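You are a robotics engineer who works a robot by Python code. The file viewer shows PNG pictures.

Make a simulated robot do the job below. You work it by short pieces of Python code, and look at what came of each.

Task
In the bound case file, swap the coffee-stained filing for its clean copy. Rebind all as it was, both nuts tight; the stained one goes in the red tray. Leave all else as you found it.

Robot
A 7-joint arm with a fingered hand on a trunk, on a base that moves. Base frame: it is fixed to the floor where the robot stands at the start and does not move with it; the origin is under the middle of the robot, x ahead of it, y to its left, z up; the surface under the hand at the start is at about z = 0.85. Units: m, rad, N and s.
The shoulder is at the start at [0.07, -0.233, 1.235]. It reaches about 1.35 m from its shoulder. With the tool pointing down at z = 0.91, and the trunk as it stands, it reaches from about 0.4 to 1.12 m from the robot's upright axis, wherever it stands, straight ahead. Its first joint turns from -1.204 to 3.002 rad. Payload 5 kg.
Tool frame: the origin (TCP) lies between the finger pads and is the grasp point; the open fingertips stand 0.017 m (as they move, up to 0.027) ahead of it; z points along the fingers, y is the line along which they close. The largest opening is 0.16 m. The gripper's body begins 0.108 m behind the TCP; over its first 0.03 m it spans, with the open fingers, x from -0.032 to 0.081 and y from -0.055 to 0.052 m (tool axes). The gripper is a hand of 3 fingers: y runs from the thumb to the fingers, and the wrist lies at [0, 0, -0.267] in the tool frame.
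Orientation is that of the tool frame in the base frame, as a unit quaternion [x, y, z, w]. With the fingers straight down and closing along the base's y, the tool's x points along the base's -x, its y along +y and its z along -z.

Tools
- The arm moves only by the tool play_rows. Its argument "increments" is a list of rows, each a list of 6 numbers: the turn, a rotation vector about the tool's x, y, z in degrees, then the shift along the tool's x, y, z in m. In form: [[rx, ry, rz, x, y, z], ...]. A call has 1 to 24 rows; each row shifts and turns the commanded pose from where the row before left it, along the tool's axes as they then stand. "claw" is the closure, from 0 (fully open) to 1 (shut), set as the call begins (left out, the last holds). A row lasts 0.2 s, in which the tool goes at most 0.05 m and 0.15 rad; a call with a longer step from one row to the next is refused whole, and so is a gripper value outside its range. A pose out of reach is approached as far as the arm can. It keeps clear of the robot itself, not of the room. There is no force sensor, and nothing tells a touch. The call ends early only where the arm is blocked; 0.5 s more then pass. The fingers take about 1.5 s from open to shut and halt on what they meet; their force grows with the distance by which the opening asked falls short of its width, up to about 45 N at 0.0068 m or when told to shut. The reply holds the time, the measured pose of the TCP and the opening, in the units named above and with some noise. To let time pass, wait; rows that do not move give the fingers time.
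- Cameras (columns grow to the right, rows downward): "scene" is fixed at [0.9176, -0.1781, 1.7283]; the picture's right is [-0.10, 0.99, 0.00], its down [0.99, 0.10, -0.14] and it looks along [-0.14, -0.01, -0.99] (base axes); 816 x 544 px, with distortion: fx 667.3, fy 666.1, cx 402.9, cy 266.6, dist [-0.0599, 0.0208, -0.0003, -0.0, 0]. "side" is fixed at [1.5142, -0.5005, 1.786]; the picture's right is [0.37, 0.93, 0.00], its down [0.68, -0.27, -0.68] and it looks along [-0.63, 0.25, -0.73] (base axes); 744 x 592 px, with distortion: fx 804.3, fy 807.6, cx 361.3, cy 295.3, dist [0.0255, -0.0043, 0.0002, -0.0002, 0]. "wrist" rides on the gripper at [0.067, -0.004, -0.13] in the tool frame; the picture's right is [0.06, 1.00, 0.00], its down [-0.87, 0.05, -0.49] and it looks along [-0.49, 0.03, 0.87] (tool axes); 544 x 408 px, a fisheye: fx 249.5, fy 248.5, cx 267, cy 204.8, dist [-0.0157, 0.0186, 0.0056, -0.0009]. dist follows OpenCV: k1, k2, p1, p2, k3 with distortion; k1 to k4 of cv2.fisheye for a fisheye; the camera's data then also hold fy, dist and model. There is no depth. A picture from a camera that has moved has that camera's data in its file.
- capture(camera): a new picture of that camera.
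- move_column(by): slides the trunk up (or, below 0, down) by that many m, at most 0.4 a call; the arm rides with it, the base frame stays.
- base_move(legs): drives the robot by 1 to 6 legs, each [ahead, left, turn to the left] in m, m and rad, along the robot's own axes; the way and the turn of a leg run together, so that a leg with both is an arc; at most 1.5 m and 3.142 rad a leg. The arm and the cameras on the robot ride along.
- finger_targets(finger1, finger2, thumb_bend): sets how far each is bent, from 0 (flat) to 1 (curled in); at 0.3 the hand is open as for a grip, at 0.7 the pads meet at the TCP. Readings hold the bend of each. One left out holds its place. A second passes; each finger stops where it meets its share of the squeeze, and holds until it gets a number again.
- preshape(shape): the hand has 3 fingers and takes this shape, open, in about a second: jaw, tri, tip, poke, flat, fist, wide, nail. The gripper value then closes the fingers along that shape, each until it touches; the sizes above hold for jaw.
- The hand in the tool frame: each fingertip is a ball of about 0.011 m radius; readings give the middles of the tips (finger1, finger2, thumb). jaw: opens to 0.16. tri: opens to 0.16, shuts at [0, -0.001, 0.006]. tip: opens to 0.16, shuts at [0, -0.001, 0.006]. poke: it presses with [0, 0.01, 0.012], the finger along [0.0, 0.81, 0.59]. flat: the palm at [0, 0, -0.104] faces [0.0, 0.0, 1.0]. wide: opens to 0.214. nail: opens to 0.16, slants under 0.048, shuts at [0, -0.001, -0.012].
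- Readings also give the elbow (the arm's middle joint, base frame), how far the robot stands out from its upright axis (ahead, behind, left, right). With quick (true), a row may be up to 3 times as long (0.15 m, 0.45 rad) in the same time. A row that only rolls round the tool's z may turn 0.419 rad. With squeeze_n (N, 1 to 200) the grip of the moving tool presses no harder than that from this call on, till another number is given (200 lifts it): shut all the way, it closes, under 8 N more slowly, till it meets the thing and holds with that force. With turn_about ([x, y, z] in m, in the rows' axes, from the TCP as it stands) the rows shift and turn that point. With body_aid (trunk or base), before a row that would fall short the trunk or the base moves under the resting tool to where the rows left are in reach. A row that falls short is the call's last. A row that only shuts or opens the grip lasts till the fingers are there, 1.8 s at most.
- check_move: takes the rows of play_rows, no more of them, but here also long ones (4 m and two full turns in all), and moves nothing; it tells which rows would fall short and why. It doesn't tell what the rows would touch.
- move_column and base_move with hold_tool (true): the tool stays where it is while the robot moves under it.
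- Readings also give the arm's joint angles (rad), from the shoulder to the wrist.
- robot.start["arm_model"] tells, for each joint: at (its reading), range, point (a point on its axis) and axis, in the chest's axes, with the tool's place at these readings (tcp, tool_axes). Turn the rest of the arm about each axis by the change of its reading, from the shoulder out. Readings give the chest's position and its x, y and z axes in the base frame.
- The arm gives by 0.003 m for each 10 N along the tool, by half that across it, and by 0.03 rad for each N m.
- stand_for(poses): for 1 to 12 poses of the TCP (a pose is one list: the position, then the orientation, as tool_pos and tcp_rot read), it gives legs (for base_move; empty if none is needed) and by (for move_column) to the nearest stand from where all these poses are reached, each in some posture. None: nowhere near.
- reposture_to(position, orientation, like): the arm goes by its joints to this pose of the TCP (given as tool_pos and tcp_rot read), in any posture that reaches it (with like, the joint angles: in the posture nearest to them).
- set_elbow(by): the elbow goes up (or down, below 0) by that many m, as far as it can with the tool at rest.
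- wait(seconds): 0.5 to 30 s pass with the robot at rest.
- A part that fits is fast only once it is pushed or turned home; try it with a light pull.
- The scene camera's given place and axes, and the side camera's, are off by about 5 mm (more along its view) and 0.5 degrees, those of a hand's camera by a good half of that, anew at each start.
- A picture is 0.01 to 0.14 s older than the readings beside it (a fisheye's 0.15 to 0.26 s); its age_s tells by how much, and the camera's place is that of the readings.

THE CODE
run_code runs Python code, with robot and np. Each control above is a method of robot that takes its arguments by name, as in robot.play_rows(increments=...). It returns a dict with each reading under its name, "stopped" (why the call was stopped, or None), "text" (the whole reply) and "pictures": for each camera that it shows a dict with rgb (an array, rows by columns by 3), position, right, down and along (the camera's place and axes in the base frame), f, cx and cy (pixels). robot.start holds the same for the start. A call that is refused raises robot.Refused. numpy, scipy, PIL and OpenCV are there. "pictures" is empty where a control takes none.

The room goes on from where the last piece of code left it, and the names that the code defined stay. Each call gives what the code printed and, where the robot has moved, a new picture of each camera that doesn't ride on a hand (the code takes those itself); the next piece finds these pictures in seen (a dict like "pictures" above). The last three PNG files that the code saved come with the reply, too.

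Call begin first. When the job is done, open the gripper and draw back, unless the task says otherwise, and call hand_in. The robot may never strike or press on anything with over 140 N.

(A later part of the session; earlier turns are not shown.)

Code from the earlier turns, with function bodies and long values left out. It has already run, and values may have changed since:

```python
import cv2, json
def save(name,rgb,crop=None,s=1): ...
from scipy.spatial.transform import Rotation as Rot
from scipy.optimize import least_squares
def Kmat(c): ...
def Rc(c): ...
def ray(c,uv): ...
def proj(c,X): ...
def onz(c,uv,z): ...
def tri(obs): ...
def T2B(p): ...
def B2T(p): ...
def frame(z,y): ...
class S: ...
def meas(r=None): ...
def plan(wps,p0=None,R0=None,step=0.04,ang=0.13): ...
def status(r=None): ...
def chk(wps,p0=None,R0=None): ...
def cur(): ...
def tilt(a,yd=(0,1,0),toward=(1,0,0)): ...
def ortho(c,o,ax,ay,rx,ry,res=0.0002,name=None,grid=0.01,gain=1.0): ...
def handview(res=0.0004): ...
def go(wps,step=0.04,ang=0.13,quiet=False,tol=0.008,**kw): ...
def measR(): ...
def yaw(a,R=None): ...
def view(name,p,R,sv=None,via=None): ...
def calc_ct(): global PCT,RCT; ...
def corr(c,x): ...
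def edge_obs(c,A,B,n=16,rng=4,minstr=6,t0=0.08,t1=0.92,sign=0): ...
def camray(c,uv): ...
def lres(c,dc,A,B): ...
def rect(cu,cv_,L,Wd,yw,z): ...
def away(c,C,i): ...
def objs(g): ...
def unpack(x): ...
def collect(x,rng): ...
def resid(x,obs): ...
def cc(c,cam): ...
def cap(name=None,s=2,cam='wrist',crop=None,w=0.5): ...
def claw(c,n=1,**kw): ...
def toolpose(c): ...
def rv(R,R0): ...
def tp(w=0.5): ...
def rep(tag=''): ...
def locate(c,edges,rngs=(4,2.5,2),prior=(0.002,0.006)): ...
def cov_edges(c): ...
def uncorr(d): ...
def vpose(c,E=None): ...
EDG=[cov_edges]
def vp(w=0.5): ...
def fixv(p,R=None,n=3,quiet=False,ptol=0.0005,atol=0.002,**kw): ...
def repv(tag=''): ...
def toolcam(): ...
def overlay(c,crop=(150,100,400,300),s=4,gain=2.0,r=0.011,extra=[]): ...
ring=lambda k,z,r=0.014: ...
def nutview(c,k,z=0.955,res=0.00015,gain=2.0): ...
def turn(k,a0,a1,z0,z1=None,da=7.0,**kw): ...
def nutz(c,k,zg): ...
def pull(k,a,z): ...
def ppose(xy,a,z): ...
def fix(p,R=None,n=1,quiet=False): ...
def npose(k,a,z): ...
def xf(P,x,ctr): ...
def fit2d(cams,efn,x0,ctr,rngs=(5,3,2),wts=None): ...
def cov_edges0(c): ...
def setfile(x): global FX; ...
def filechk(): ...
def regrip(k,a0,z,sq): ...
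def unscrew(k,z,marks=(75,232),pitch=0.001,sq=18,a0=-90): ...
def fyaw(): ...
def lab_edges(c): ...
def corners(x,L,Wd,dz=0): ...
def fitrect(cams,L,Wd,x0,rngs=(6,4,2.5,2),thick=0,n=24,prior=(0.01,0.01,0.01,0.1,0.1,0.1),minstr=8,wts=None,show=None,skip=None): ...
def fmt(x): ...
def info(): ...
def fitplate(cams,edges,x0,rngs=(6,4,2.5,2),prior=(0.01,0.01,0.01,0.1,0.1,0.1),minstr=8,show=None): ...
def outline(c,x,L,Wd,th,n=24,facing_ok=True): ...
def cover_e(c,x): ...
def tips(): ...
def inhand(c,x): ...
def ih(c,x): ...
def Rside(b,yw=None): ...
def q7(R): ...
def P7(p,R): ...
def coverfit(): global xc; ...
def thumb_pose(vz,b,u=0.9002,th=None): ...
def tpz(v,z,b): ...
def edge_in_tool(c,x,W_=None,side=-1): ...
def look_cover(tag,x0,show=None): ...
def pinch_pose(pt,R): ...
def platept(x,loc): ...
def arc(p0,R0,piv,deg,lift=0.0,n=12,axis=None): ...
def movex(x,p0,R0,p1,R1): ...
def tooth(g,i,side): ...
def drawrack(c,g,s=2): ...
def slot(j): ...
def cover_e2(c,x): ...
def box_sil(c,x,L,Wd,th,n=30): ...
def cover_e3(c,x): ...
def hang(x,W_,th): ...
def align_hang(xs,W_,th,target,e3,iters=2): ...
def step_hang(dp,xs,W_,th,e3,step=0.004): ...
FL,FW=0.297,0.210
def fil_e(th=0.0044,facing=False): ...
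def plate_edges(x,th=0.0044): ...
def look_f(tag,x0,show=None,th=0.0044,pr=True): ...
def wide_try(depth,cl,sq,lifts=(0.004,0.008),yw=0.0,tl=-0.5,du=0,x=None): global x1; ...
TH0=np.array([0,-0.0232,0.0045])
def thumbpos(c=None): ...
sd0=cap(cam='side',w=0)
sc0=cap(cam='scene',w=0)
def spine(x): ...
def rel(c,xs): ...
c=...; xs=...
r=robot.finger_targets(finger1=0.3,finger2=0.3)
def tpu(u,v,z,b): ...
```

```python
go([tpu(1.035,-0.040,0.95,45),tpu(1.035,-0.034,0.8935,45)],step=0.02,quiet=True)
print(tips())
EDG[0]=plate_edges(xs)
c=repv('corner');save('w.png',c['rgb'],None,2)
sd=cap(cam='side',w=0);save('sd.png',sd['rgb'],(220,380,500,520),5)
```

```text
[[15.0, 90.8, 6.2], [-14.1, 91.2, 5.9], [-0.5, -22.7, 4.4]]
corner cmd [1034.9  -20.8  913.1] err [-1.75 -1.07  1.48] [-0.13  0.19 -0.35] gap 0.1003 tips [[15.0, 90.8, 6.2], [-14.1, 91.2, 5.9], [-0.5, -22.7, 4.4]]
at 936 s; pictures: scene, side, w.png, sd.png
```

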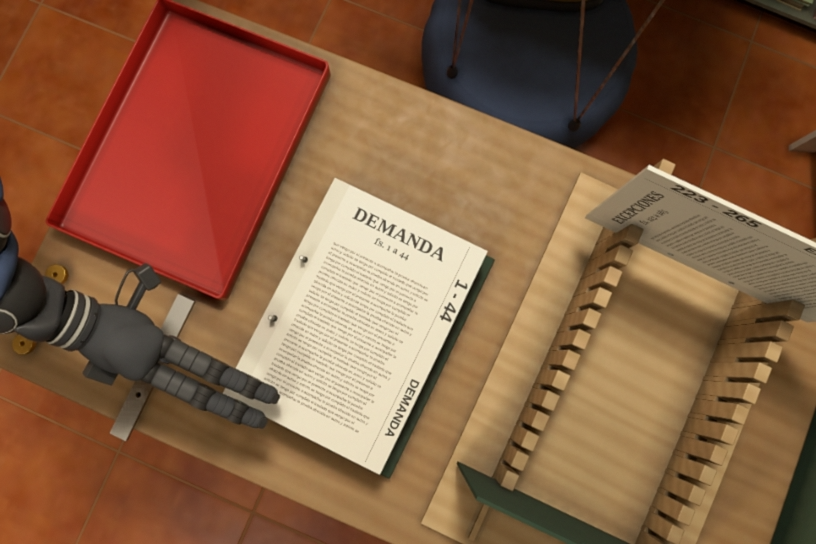

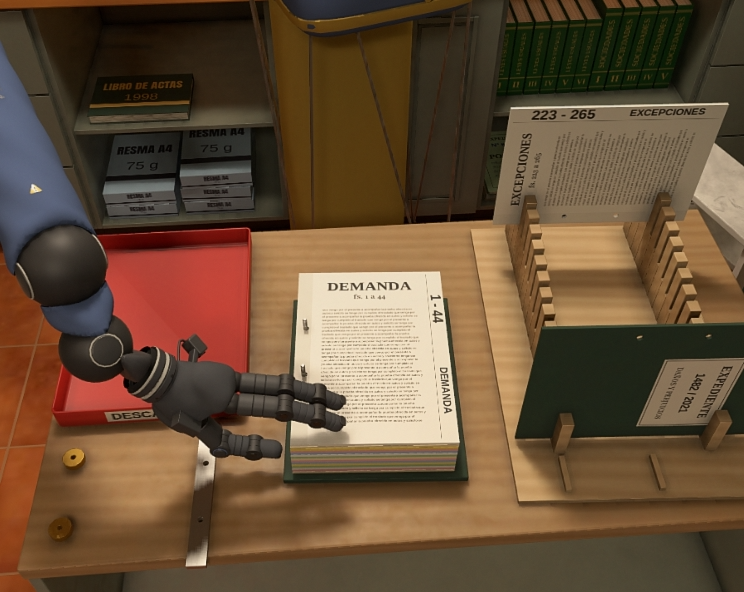

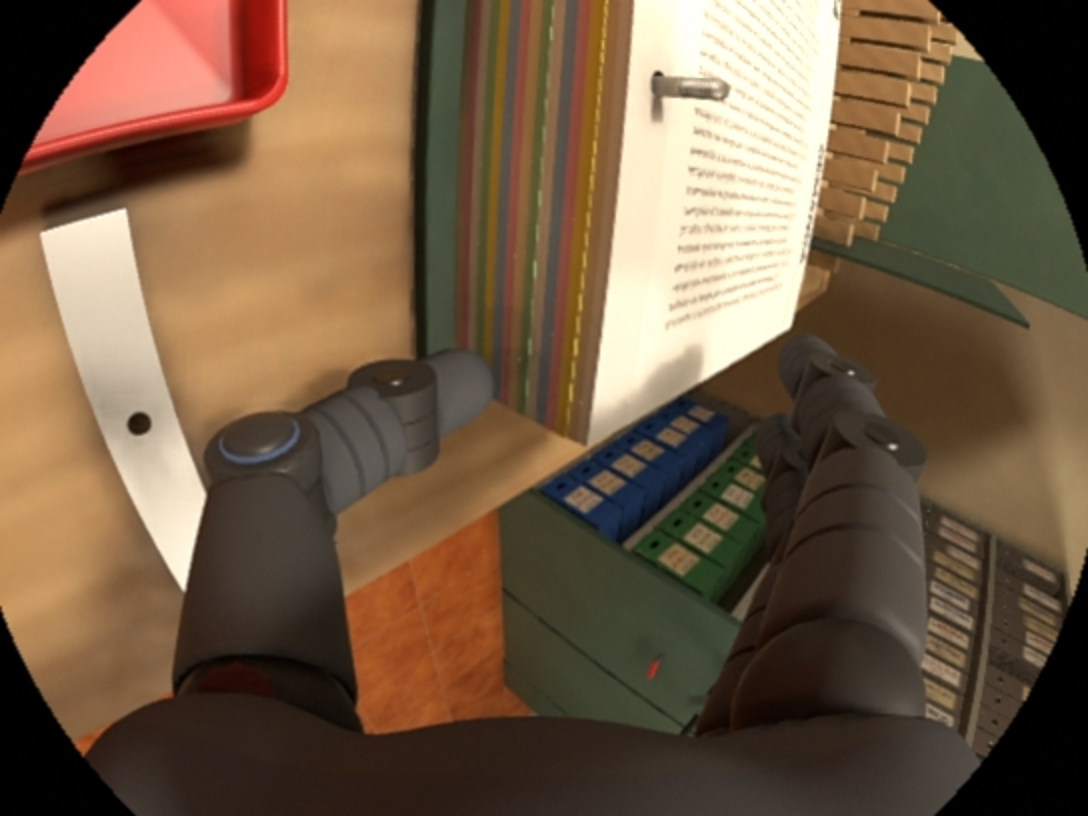

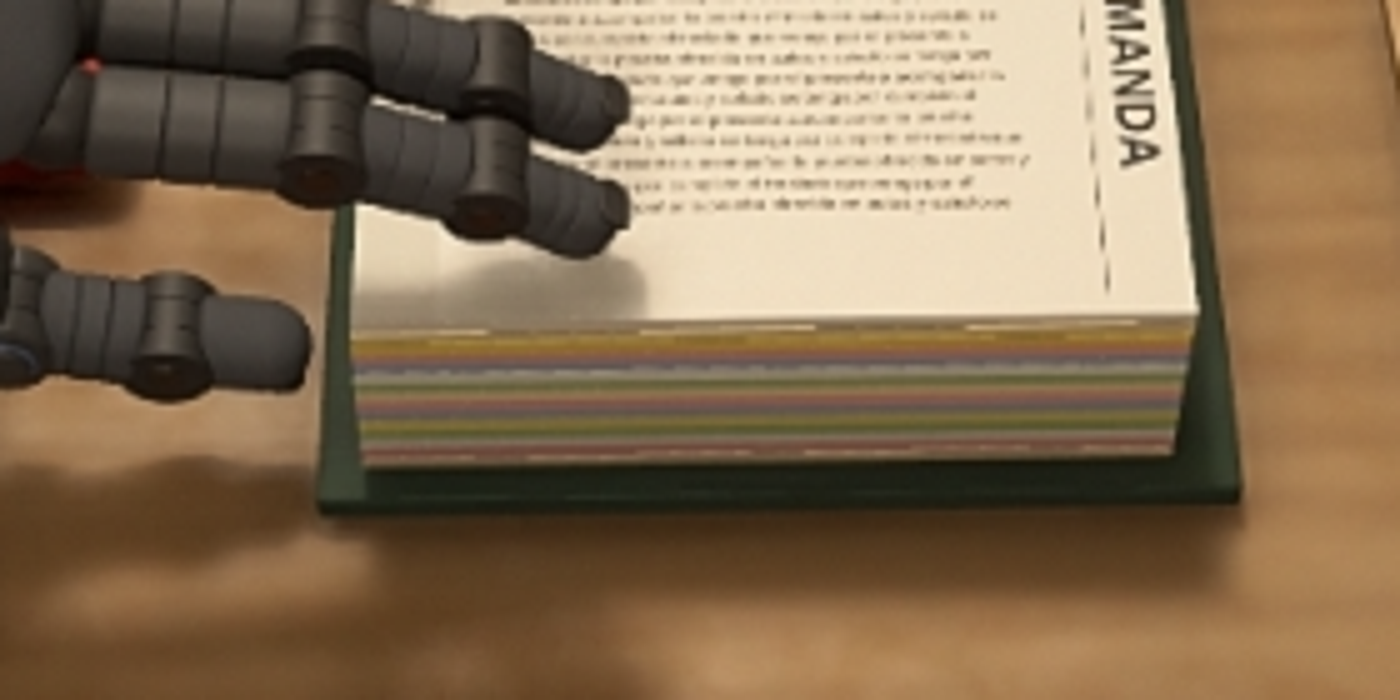

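```python
REFSD=cap(cam='side',w=0)['rgb'].copy()
def pshift(a,b,box):
    A=a[box[1]:box[3],box[0]:box[2]].astype(np.float32).mean(2);B=b[box[1]:box[3],box[0]:box[2]].astype(np.float32).mean(2)
    M=np.eye(2,3,dtype=np.float32)
    try: _,M=cv2.findTransformECC(A,B,M,cv2.MOTION_TRANSLATION,(3,60,1e-5),None,3)
    except Exception: return np.array([np.nan,np.nan])
    return M[:,2]
def basechk(sd=None):
    sd=sd or cap(cam='side',w=0)
    return np.round(np.r_[pshift(REFSD,sd['rgb'],(276,474,300,490)),pshift(REFSD,sd['rgb'],(456,472,478,488))]*1.4,1)
def corners2(x): return np.round([platept(x,[s*0.135,-FW/2,0])[1]*1000 for s in(-1,1)],1)
fixv(*tpu(1.035,-0.026,0.8925,45),n=2)
for v in (-0.022,-0.020,-0.0185,-0.017):
    go([tpu(1.035,v,0.8925,45)],step=0.002,quiet=True)
    c=cap();sd=cap(cam='side',w=0);sc=cap(cam='scene',w=0);xs=fitplate([sd,sc],fil_e(),xs,rngs=(5,3,2))
    print(v,'tool',np.round((B2T(toolpose(c)[0])-cur())*1000,1),fmt(xs),corners2(xs),'base',basechk(sd))
save('w.png',c['rgb'],(150,50,400,250),4);save('sd.png',sd['rgb'],(220,380,500,520),5)
```

```text
fixv 2 [-0.01  1.25 -0.17] [ 0.11 -0.14  0.09]
-0.022 tool [ 1.  -0.   0.1] pos [898.9  94.  928.9] rot [-0.04  0.12  0.26] [-11.7 -10.4] base [10.8 -0.5  0.  -0. ]
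-0.02 tool [ 0.8  0.2 -0.1] pos [898.7  93.9 928.8] rot [-0.04  0.15  0.38] [-12.  -10.2] base [14.  -0.6  0.  -0. ]
-0.0185 tool [ 0.9 -1.   0.7] pos [897.9  93.4 928.8] rot [-0.07  0.14  0.88] [-13.7  -9.5] base [ 0.8  0.8  0.  -0.2]
-0.017 tool [ 1.7 -1.7  1.6] pos [897.4  93.3 928.9] rot [-0.11  0.14  1.16] [-14.4  -9. ] base [ 0.2  0.9  0.1 -0.2]
at 944 s; pictures: scene, side, w.png, sd.png
```

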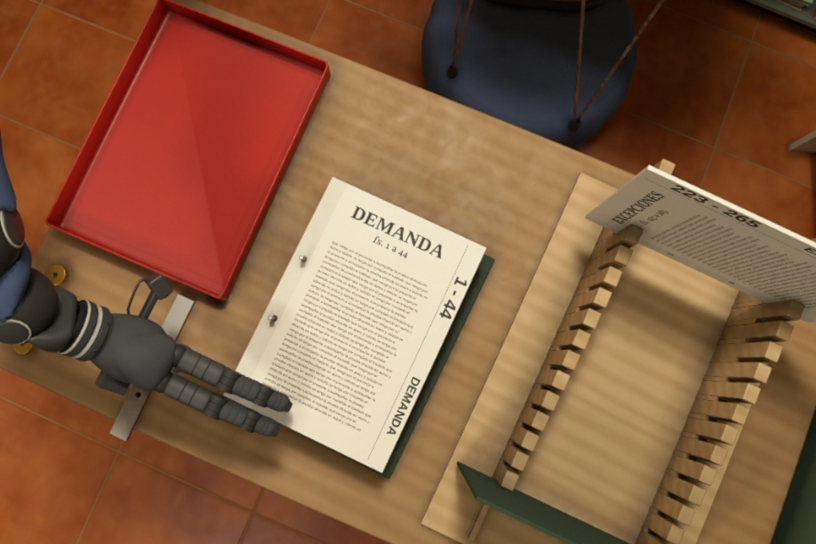

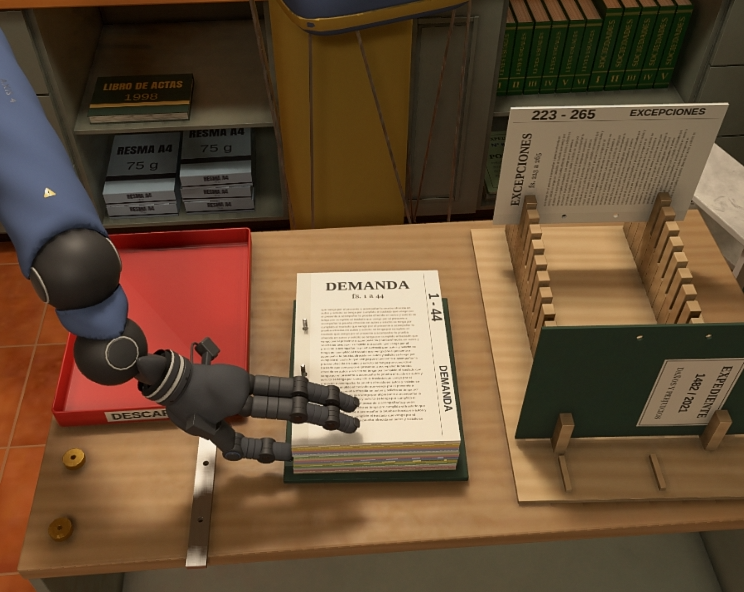

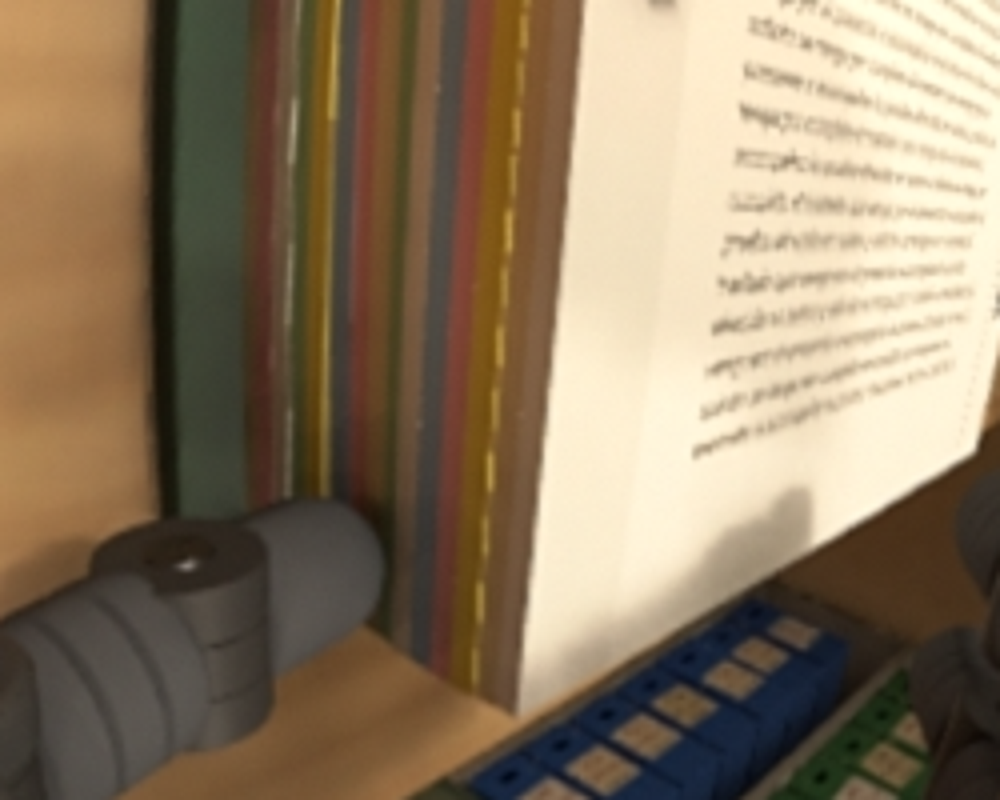

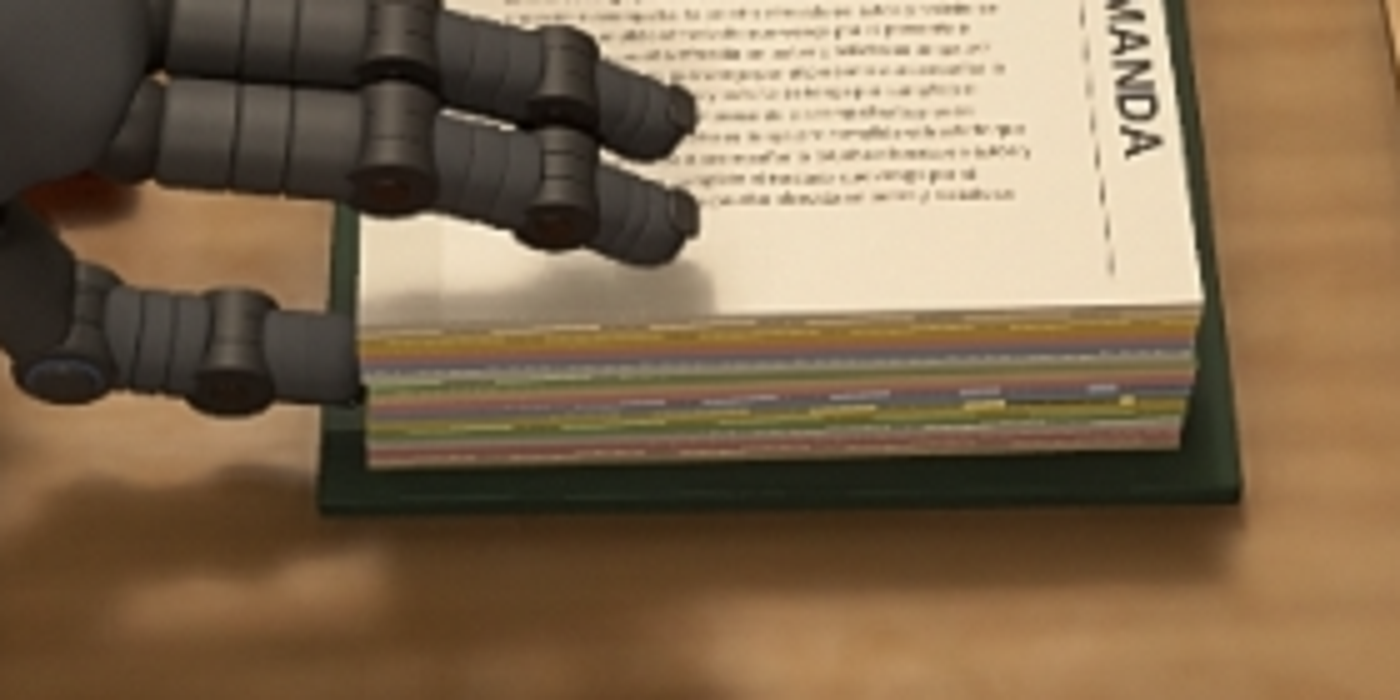

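```python
for v in (-0.0158,-0.0146):
    go([tpu(1.035,v,0.8925,45)],step=0.002,quiet=True)
    c=cap();sd=cap(cam='side',w=0);sc=cap(cam='scene',w=0);xs=fitplate([sd,sc],fil_e(),xs,rngs=(5,3,2))
    b=basechk(sd);print(v,'tool',np.round((B2T(toolpose(c)[0])-cur())*1000,1),fmt(xs),corners2(xs),'base',b)
    if abs(b[2])+abs(b[3])>0.7: break
go([tpu(1.035,-0.034,0.8925,45)],step=0.004,quiet=True)
c=cap();sd=cap(cam='side',w=0);sc=cap(cam='scene',w=0);xs=fitplate([sd,sc],fil_e(),xs,rngs=(5,3,2));print(fmt(xs),corners2(xs),'base',basechk(sd))
save('w.png',c['rgb'],(150,50,400,250),4);save('sd.png',sd['rgb'],(220,380,500,520),5)
```

```text
-0.0158 tool [ 1.9 -2.5  1.5] pos [897.6  93.3 928.9] rot [-0.09  0.13  1.04] [-14.2  -9.3] base [ 0.2  1.   0.1 -0.3]
-0.0146 tool [ 2.5 -3.8  1.4] pos [898.1  93.2 928.8] rot [-0.1   0.17  0.8 ] [-13.7  -9.9] base [ 0.3  1.4  0.1 -0.2]
pos [898.1  93.2 928.9] rot [-0.09  0.16  0.74] [-13.5 -10.1] base [ 2.9  0.4  0.  -0.1]
at 948 s; pictures: scene, side, w.png, sd.png
```

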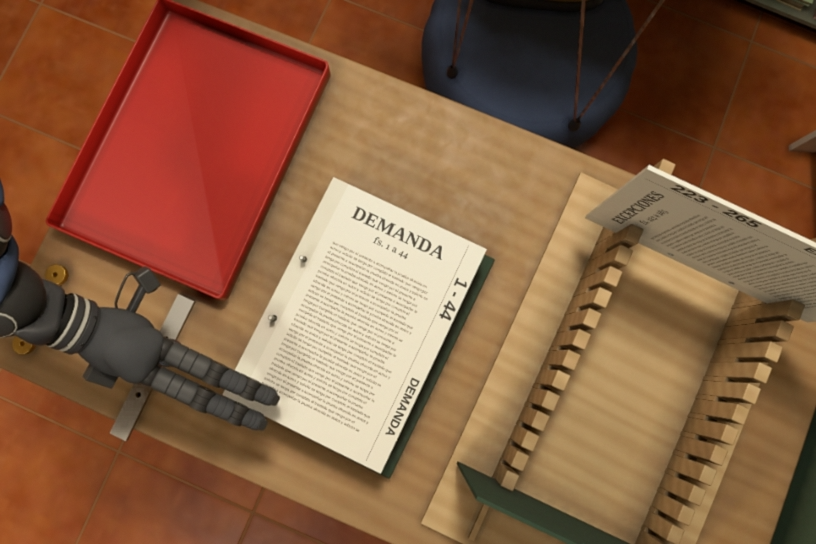

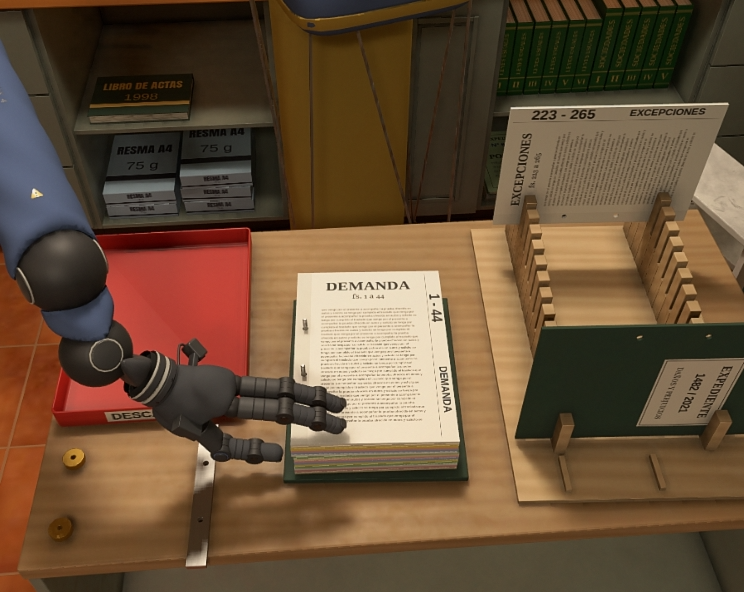

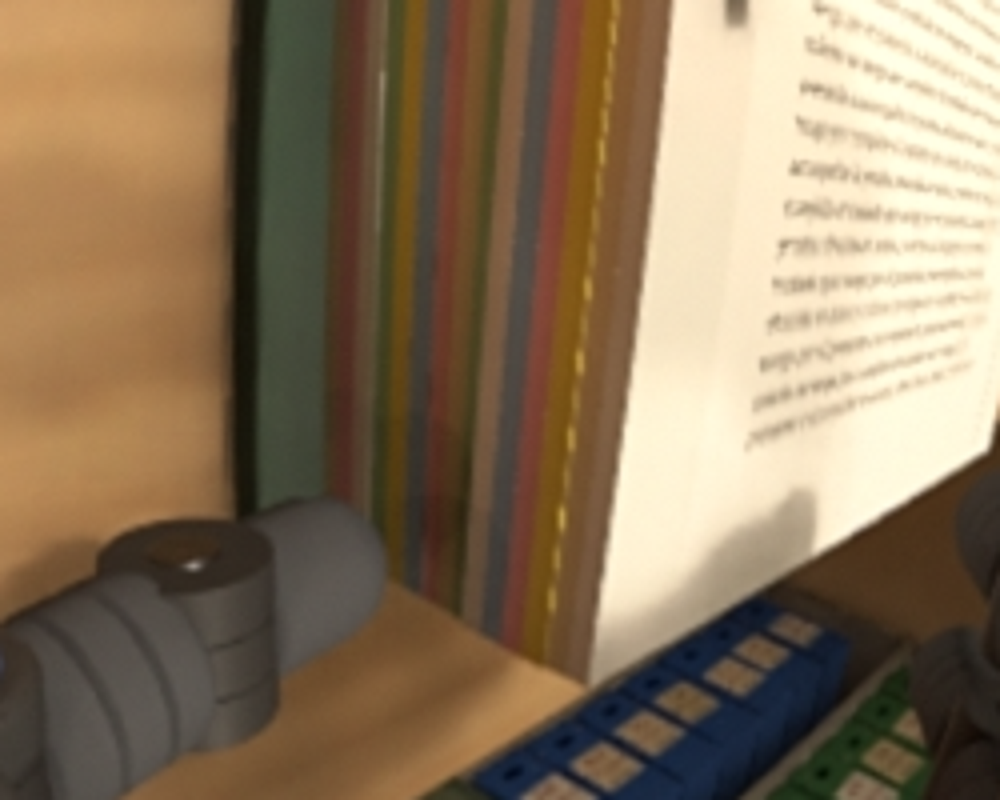

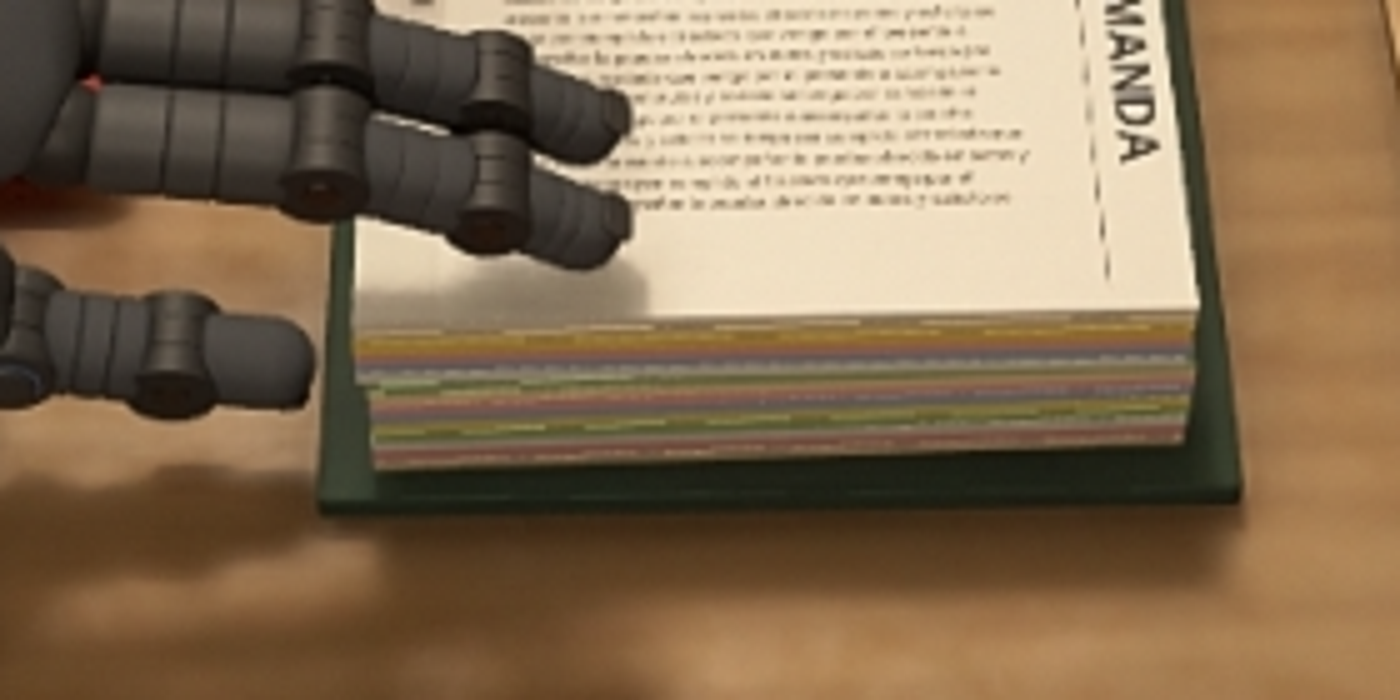

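```python
def lk(tag=''):
    global xs,c,sd,sc
    c=cap();sd=cap(cam='side',w=0);sc=cap(cam='scene',w=0);xs=fitplate([sd,sc],fil_e(),xs,rngs=(5,3,2))
    p,R=toolpose(c)
    print(tag,'thumb',np.round(B2T(p+R@TH0)*1000,1),fmt(xs),corners2(xs),'base',basechk(sd)[2:])
for z in (0.9075,0.918):
    go([tpu(1.035,-0.028,cur()[2]-0.0196,45),tpu(1.035,-0.028,z,45)],step=0.006,quiet=True)
    for v in (-0.019,-0.017,-0.016):
        go([tpu(1.035,v,z,45)],step=0.003,quiet=True);lk((z,v))
go([tpu(1.035,-0.034,z,45)],step=0.004,quiet=True);lk()
save('w.png',c['rgb'],(150,50,400,250),4);save('sd.png',sd['rgb'],(220,380,500,520),5)
```

```text
(0.9075, -0.019) thumb [1035.9  -19.8  906.2] pos [897.6  93.4 928.8] rot [-0.13  0.18  1.28] [-14.6  -8.6] base [ 0.  -0.3]
(0.9075, -0.017) thumb [1034.9  -18.3  908.1] pos [897.7  93.3 928.9] rot [-0.12  0.13  1.36] [-14.9  -8.5] base [ 0.  -0.3]
(0.9075, -0.016) thumb [1035.1  -18.1  907.9] pos [898.   93.3 928.9] rot [-0.09  0.14  1.34] [-14.9  -8.5] base [ 0.1 -0.3]
(0.918, -0.019) thumb [1035.8  -18.9  919.4] pos [898.3  93.4 928.9] rot [-0.09  0.12  1.22] [-14.5  -8.7] base [ 0.  -0.4]
(0.918, -0.017) thumb [1036.5  -18.1  918.3] pos [897.8  93.1 928.9] rot [-0.11  0.1   1.71] [-15.9  -7.8] base [ 0.1 -0.4]
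(0.918, -0.016) thumb [1036.4  -19.3  918.2] pos [897.8  93.1 928.9] rot [-0.11  0.11  1.72] [-15.9  -7.8] base [ 0.1 -0.4]
 thumb [1035.5  -35.3  918.3] pos [897.8  93.1 929. ] rot [-0.11  0.11  1.66] [-15.8  -8. ] base [ 0.1 -0.3]
at 960 s; pictures: scene, side, w.png, sd.png
```

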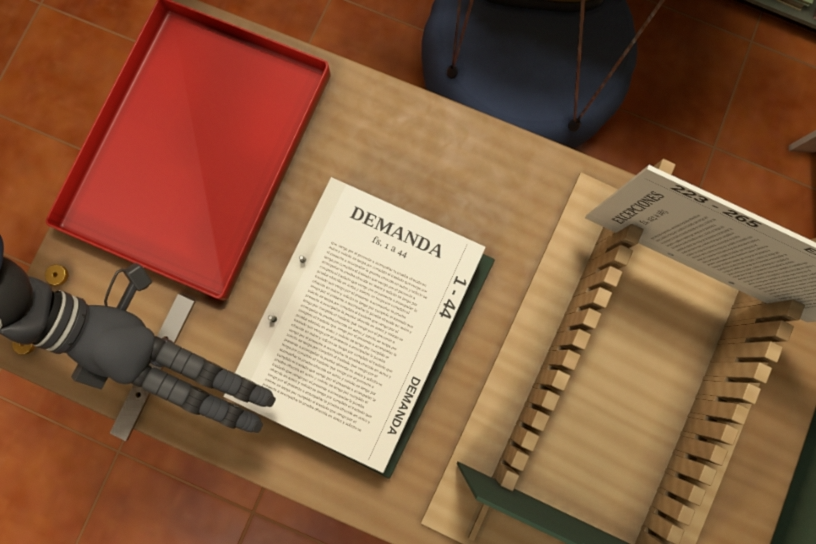

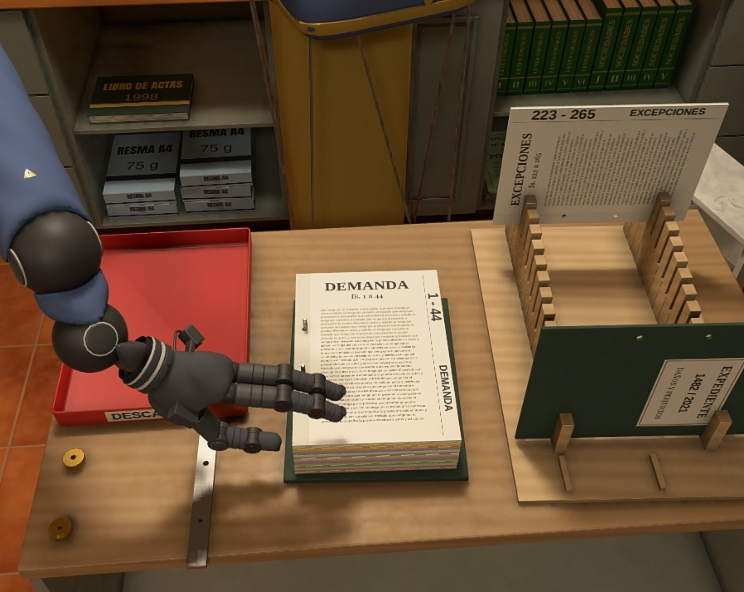

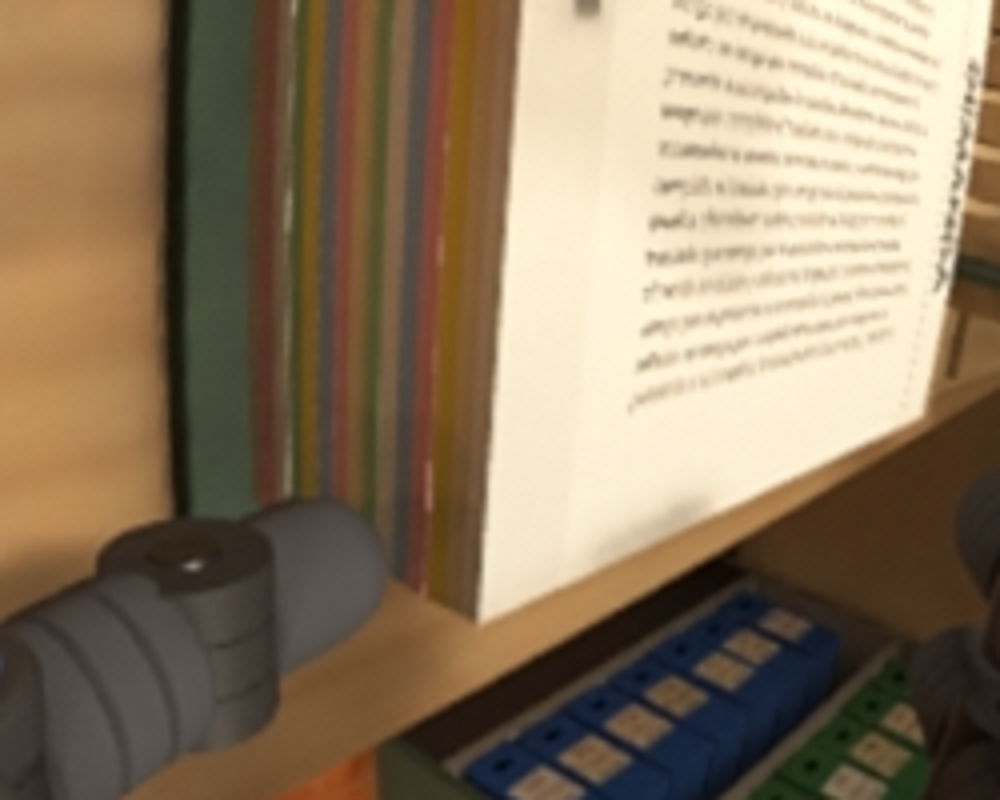

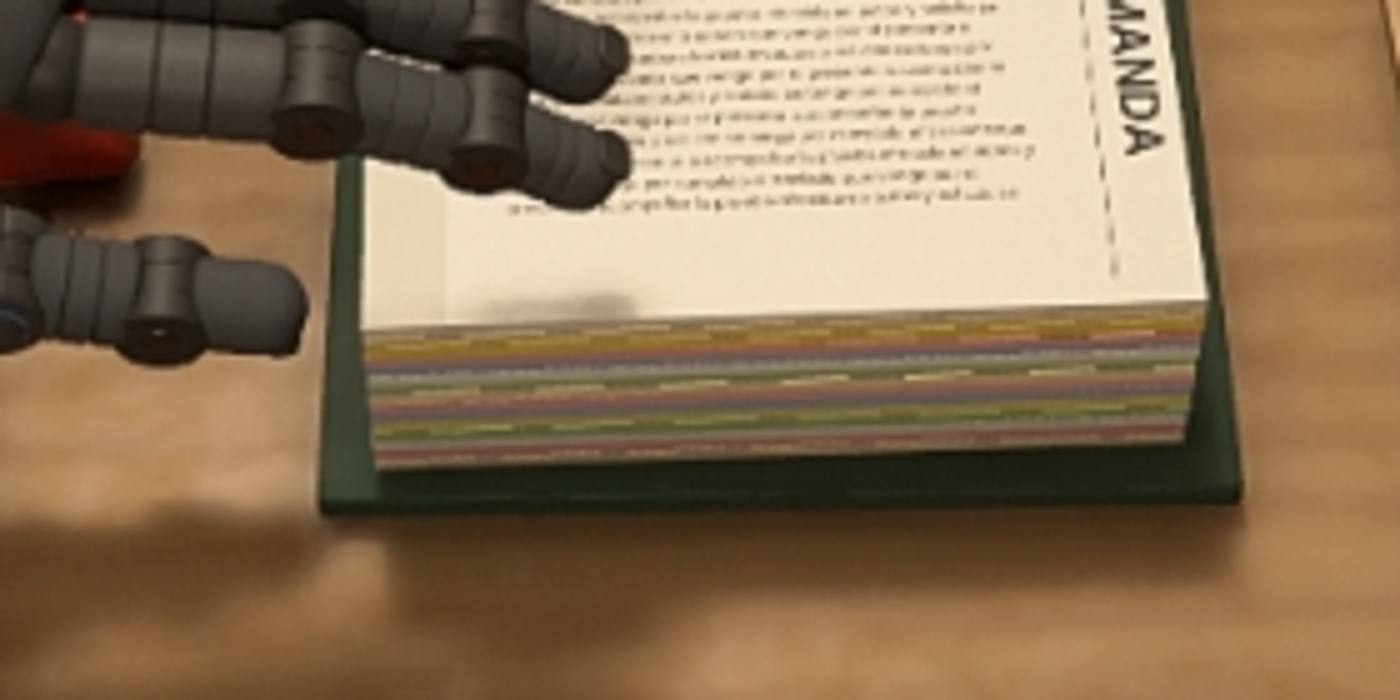

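```python
go([tpu(1.035,-0.036,0.955,50),tpu(0.90,-0.040,0.965,62),tpu(0.768,-0.032,0.95,75),tpu(0.768,-0.030,0.9355,75)],step=0.025,quiet=True)
lk('pre');EDG[0]=plate_edges(xs)
fixv(*tpu(0.768,-0.027,0.9355,75),n=2)
for v in (-0.022,-0.019,-0.017,-0.016):
    go([tpu(0.768,v,0.9355,75)],step=0.002,quiet=True);lk(v)
save('w.png',c['rgb'],None,2);save('sd.png',sd['rgb'],(220,380,500,520),5)
```

```text
pre thumb [768.9 -30.2 935. ] pos [897.8  93.1 929. ] rot [-0.13  0.09  1.65] [-15.8  -8. ] base [ 0.  -0.3]
fixv 2 [-1.06 -0.26 -0.75] [-0.01  0.17 -0.51]
-0.022 thumb [766.9 -22.9 933.8] pos [898.4  93.5 929. ] rot [-0.13  0.07  1.14] [-14.2  -8.8] base [ 0.1 -0.2]
-0.019 thumb [767.2 -21.4 933.9] pos [898.8  94.1 929.9] rot [-0.11 -0.38  0.44] [-12.   -9.9] base [ 0.1 -0.2]
-0.017 thumb [767.  -19.5 934.2] pos [898.9  94.1 929.9] rot [-0.09 -0.41  0.36] [-11.7 -10. ] base [ 0.  -0.2]
-0.016 thumb [766.5 -16.6 935.3] pos [899.6  93.9 930.4] rot [-0.32 -0.72 -0.19] [-10.7 -11.6] base [ 0.  -0.2]
at 971 s; pictures: scene, side, w.png, sd.png
```

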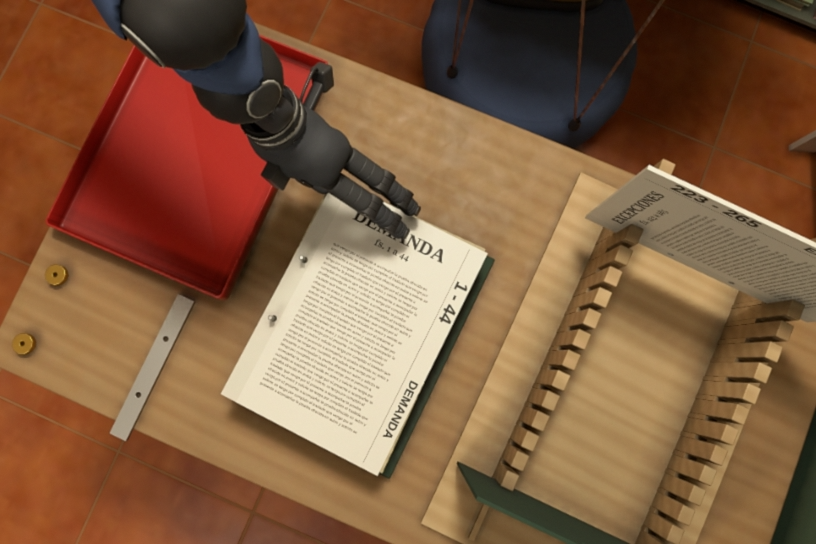

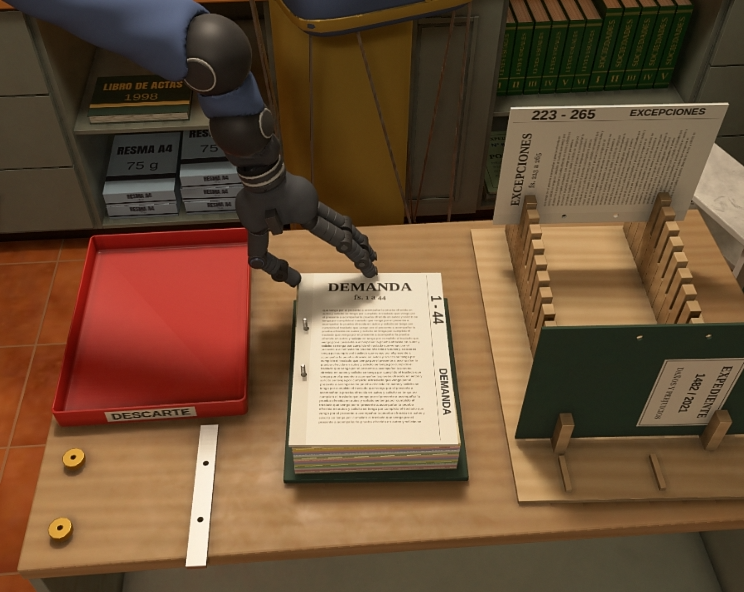

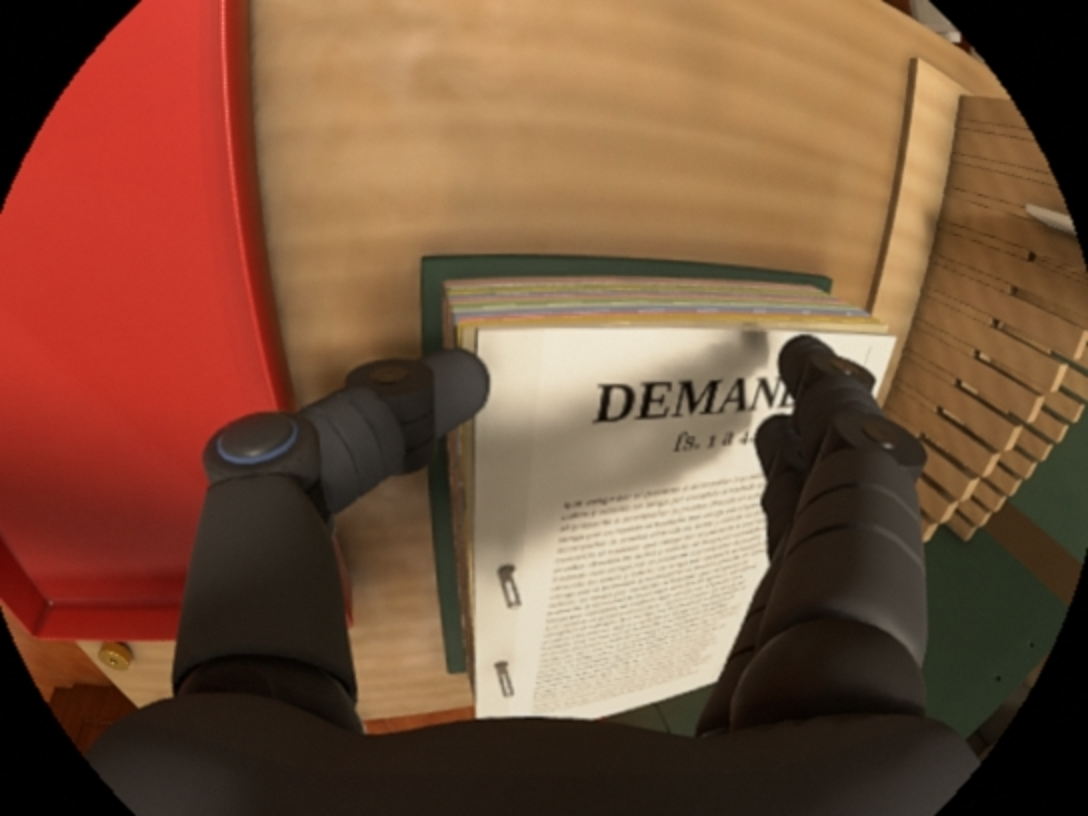

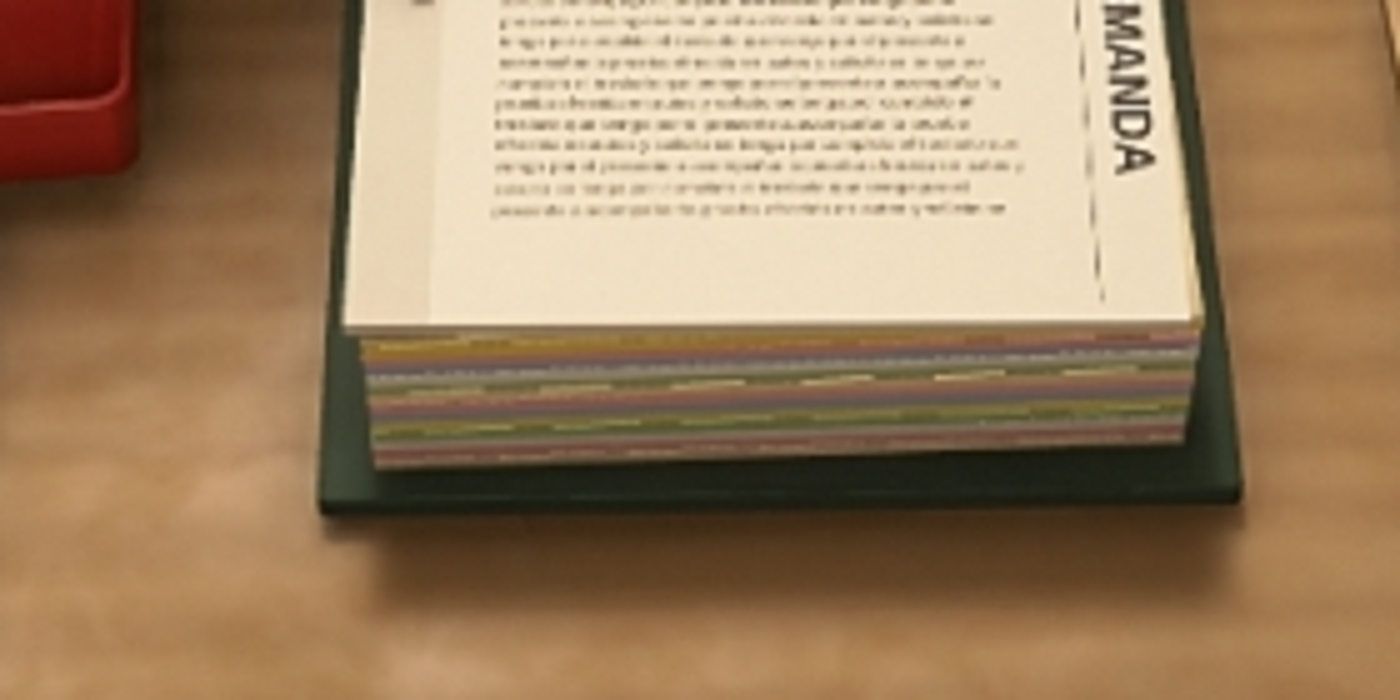

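```python
from scipy.ndimage import gaussian_filter,map_coordinates
def hp(rgb):
    g=np.log(rgb.astype(float).mean(2)+8);return gaussian_filter(g,0.9)-gaussian_filter(g,3.5)
GU,GV=np.meshgrid(np.arange(-0.138,0.1385,0.0015),np.arange(-0.08,0.0985,0.0015));GP=np.c_[GU.ravel(),GV.ravel(),np.zeros(GU.size)]
def samp(c,H,x,P):
    uv=proj(c,T2B(x[:3]+Rot.from_rotvec(x[3:]).apply(P)));return map_coordinates(H,[uv[:,1],uv[:,0]],order=1,mode='nearest')
def mktemp(cams,x):
    T=[]
    for c in cams:
        H=hp(c['rgb']);t=samp(c,H,x,GP);br=samp(c,gaussian_filter(c['rgb'].astype(float).mean(2),3),x,GP)
        k=(br>0.6*np.percentile(br,80));gm=samp(c,np.hypot(*np.gradient(H)),x,GP);k&=gm>np.percentile(gm[k],70)
        T.append((GP[k],t[k]))
    return T
def track(cams,T,x0,flat=False):
    Hs=[hp(c['rgb']) for c in cams];idx=[0,1,5] if flat else list(range(6));x0=np.array(x0,float)
    def full(y): x=x0.copy();x[idx]=y;return x
    f=lambda y:np.concatenate([samp(c,H,full(y),P)-t for c,H,(P,t) in zip(cams,Hs,T)])
    sc_=np.array([1e-3,1e-3,1e-3,1e-2,1e-2,1e-2])[idx]
    def jac(y): 
        return np.stack([(f(y+np.eye(len(idx))[i]*sc_*0.2)-f(y-np.eye(len(idx))[i]*sc_*0.2))/(0.4*sc_[i]) for i in range(len(idx))],1)
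    s=least_squares(f,x0[idx],jac=jac,loss='cauchy',f_scale=0.02,x_scale=sc_,max_nfev=25)
    t=np.concatenate([t for P,t in T]);S.tq=np.median(np.abs(s.fun))/np.median(np.abs(t))
    return full(s.x)
x1b=np.r_[0.8989,0.094,0.929,0,0,np.radians(0.26)]
TPL=mktemp([sd0,sc0],np.r_[0.8988,0.0922,0.929,0,0,np.radians(0.27)])
xt=track([sd,sc],TPL,np.r_[0.8996,0.0939,0.929,0,0,np.radians(-0.2)],flat=True);print(fmt(xt),corners2(xt),S.tq)
for v in (-0.0148,-0.0136):
    go([tpu(0.768,v,0.935,75)],step=0.002,quiet=True);lk(v);xt=track([sd,sc],TPL,xt,flat=True);print('   ',fmt(xt),corners2(xt),S.tq)
go([tpu(0.768,-0.03,0.936,75)],step=0.004,quiet=True);lk();xt=track([sd,sc],TPL,xt,flat=True);print('   ',fmt(xt),corners2(xt),S.tq)
save('w.png',c['rgb'],None,2);save('sd.png',sd['rgb'],(220,380,500,520),5)
```

```text
pos [900.2  93.9 929. ] rot [ 0.    0.   -0.31] [-10.4 -11.8] 0.4085331417546652
-0.0148 thumb [768.6 -16.2 935.4] pos [900.7  93.5 931.8] rot [-0.12 -1.51 -0.89] [ -9.4 -13.6] base [ 0.  -0.1]
    pos [901.8  93.3 929. ] rot [ 0.    0.   -1.17] [ -8.9 -14.5] 0.43109436359845554
-0.0136 thumb [768.6 -16.2 935.4] pos [900.7  93.5 931.8] rot [-0.12 -1.52 -0.89] [ -9.4 -13.6] base [ 0.  -0.1]
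    pos [901.8  93.3 929. ] rot [ 0.    0.   -1.17] [ -8.9 -14.5] 0.4273947387001039
 thumb [768.6 -30.2 935. ] pos [900.7  93.5 931.6] rot [-0.23 -1.34 -0.87] [ -9.5 -13.6] base [ 0.  -0.1]
    pos [901.7  93.3 929. ] rot [ 0.    0.   -1.14] [ -9.  -14.4] 0.40587738110477584
at 975 s; pictures: scene, side, w.png, sd.png
```

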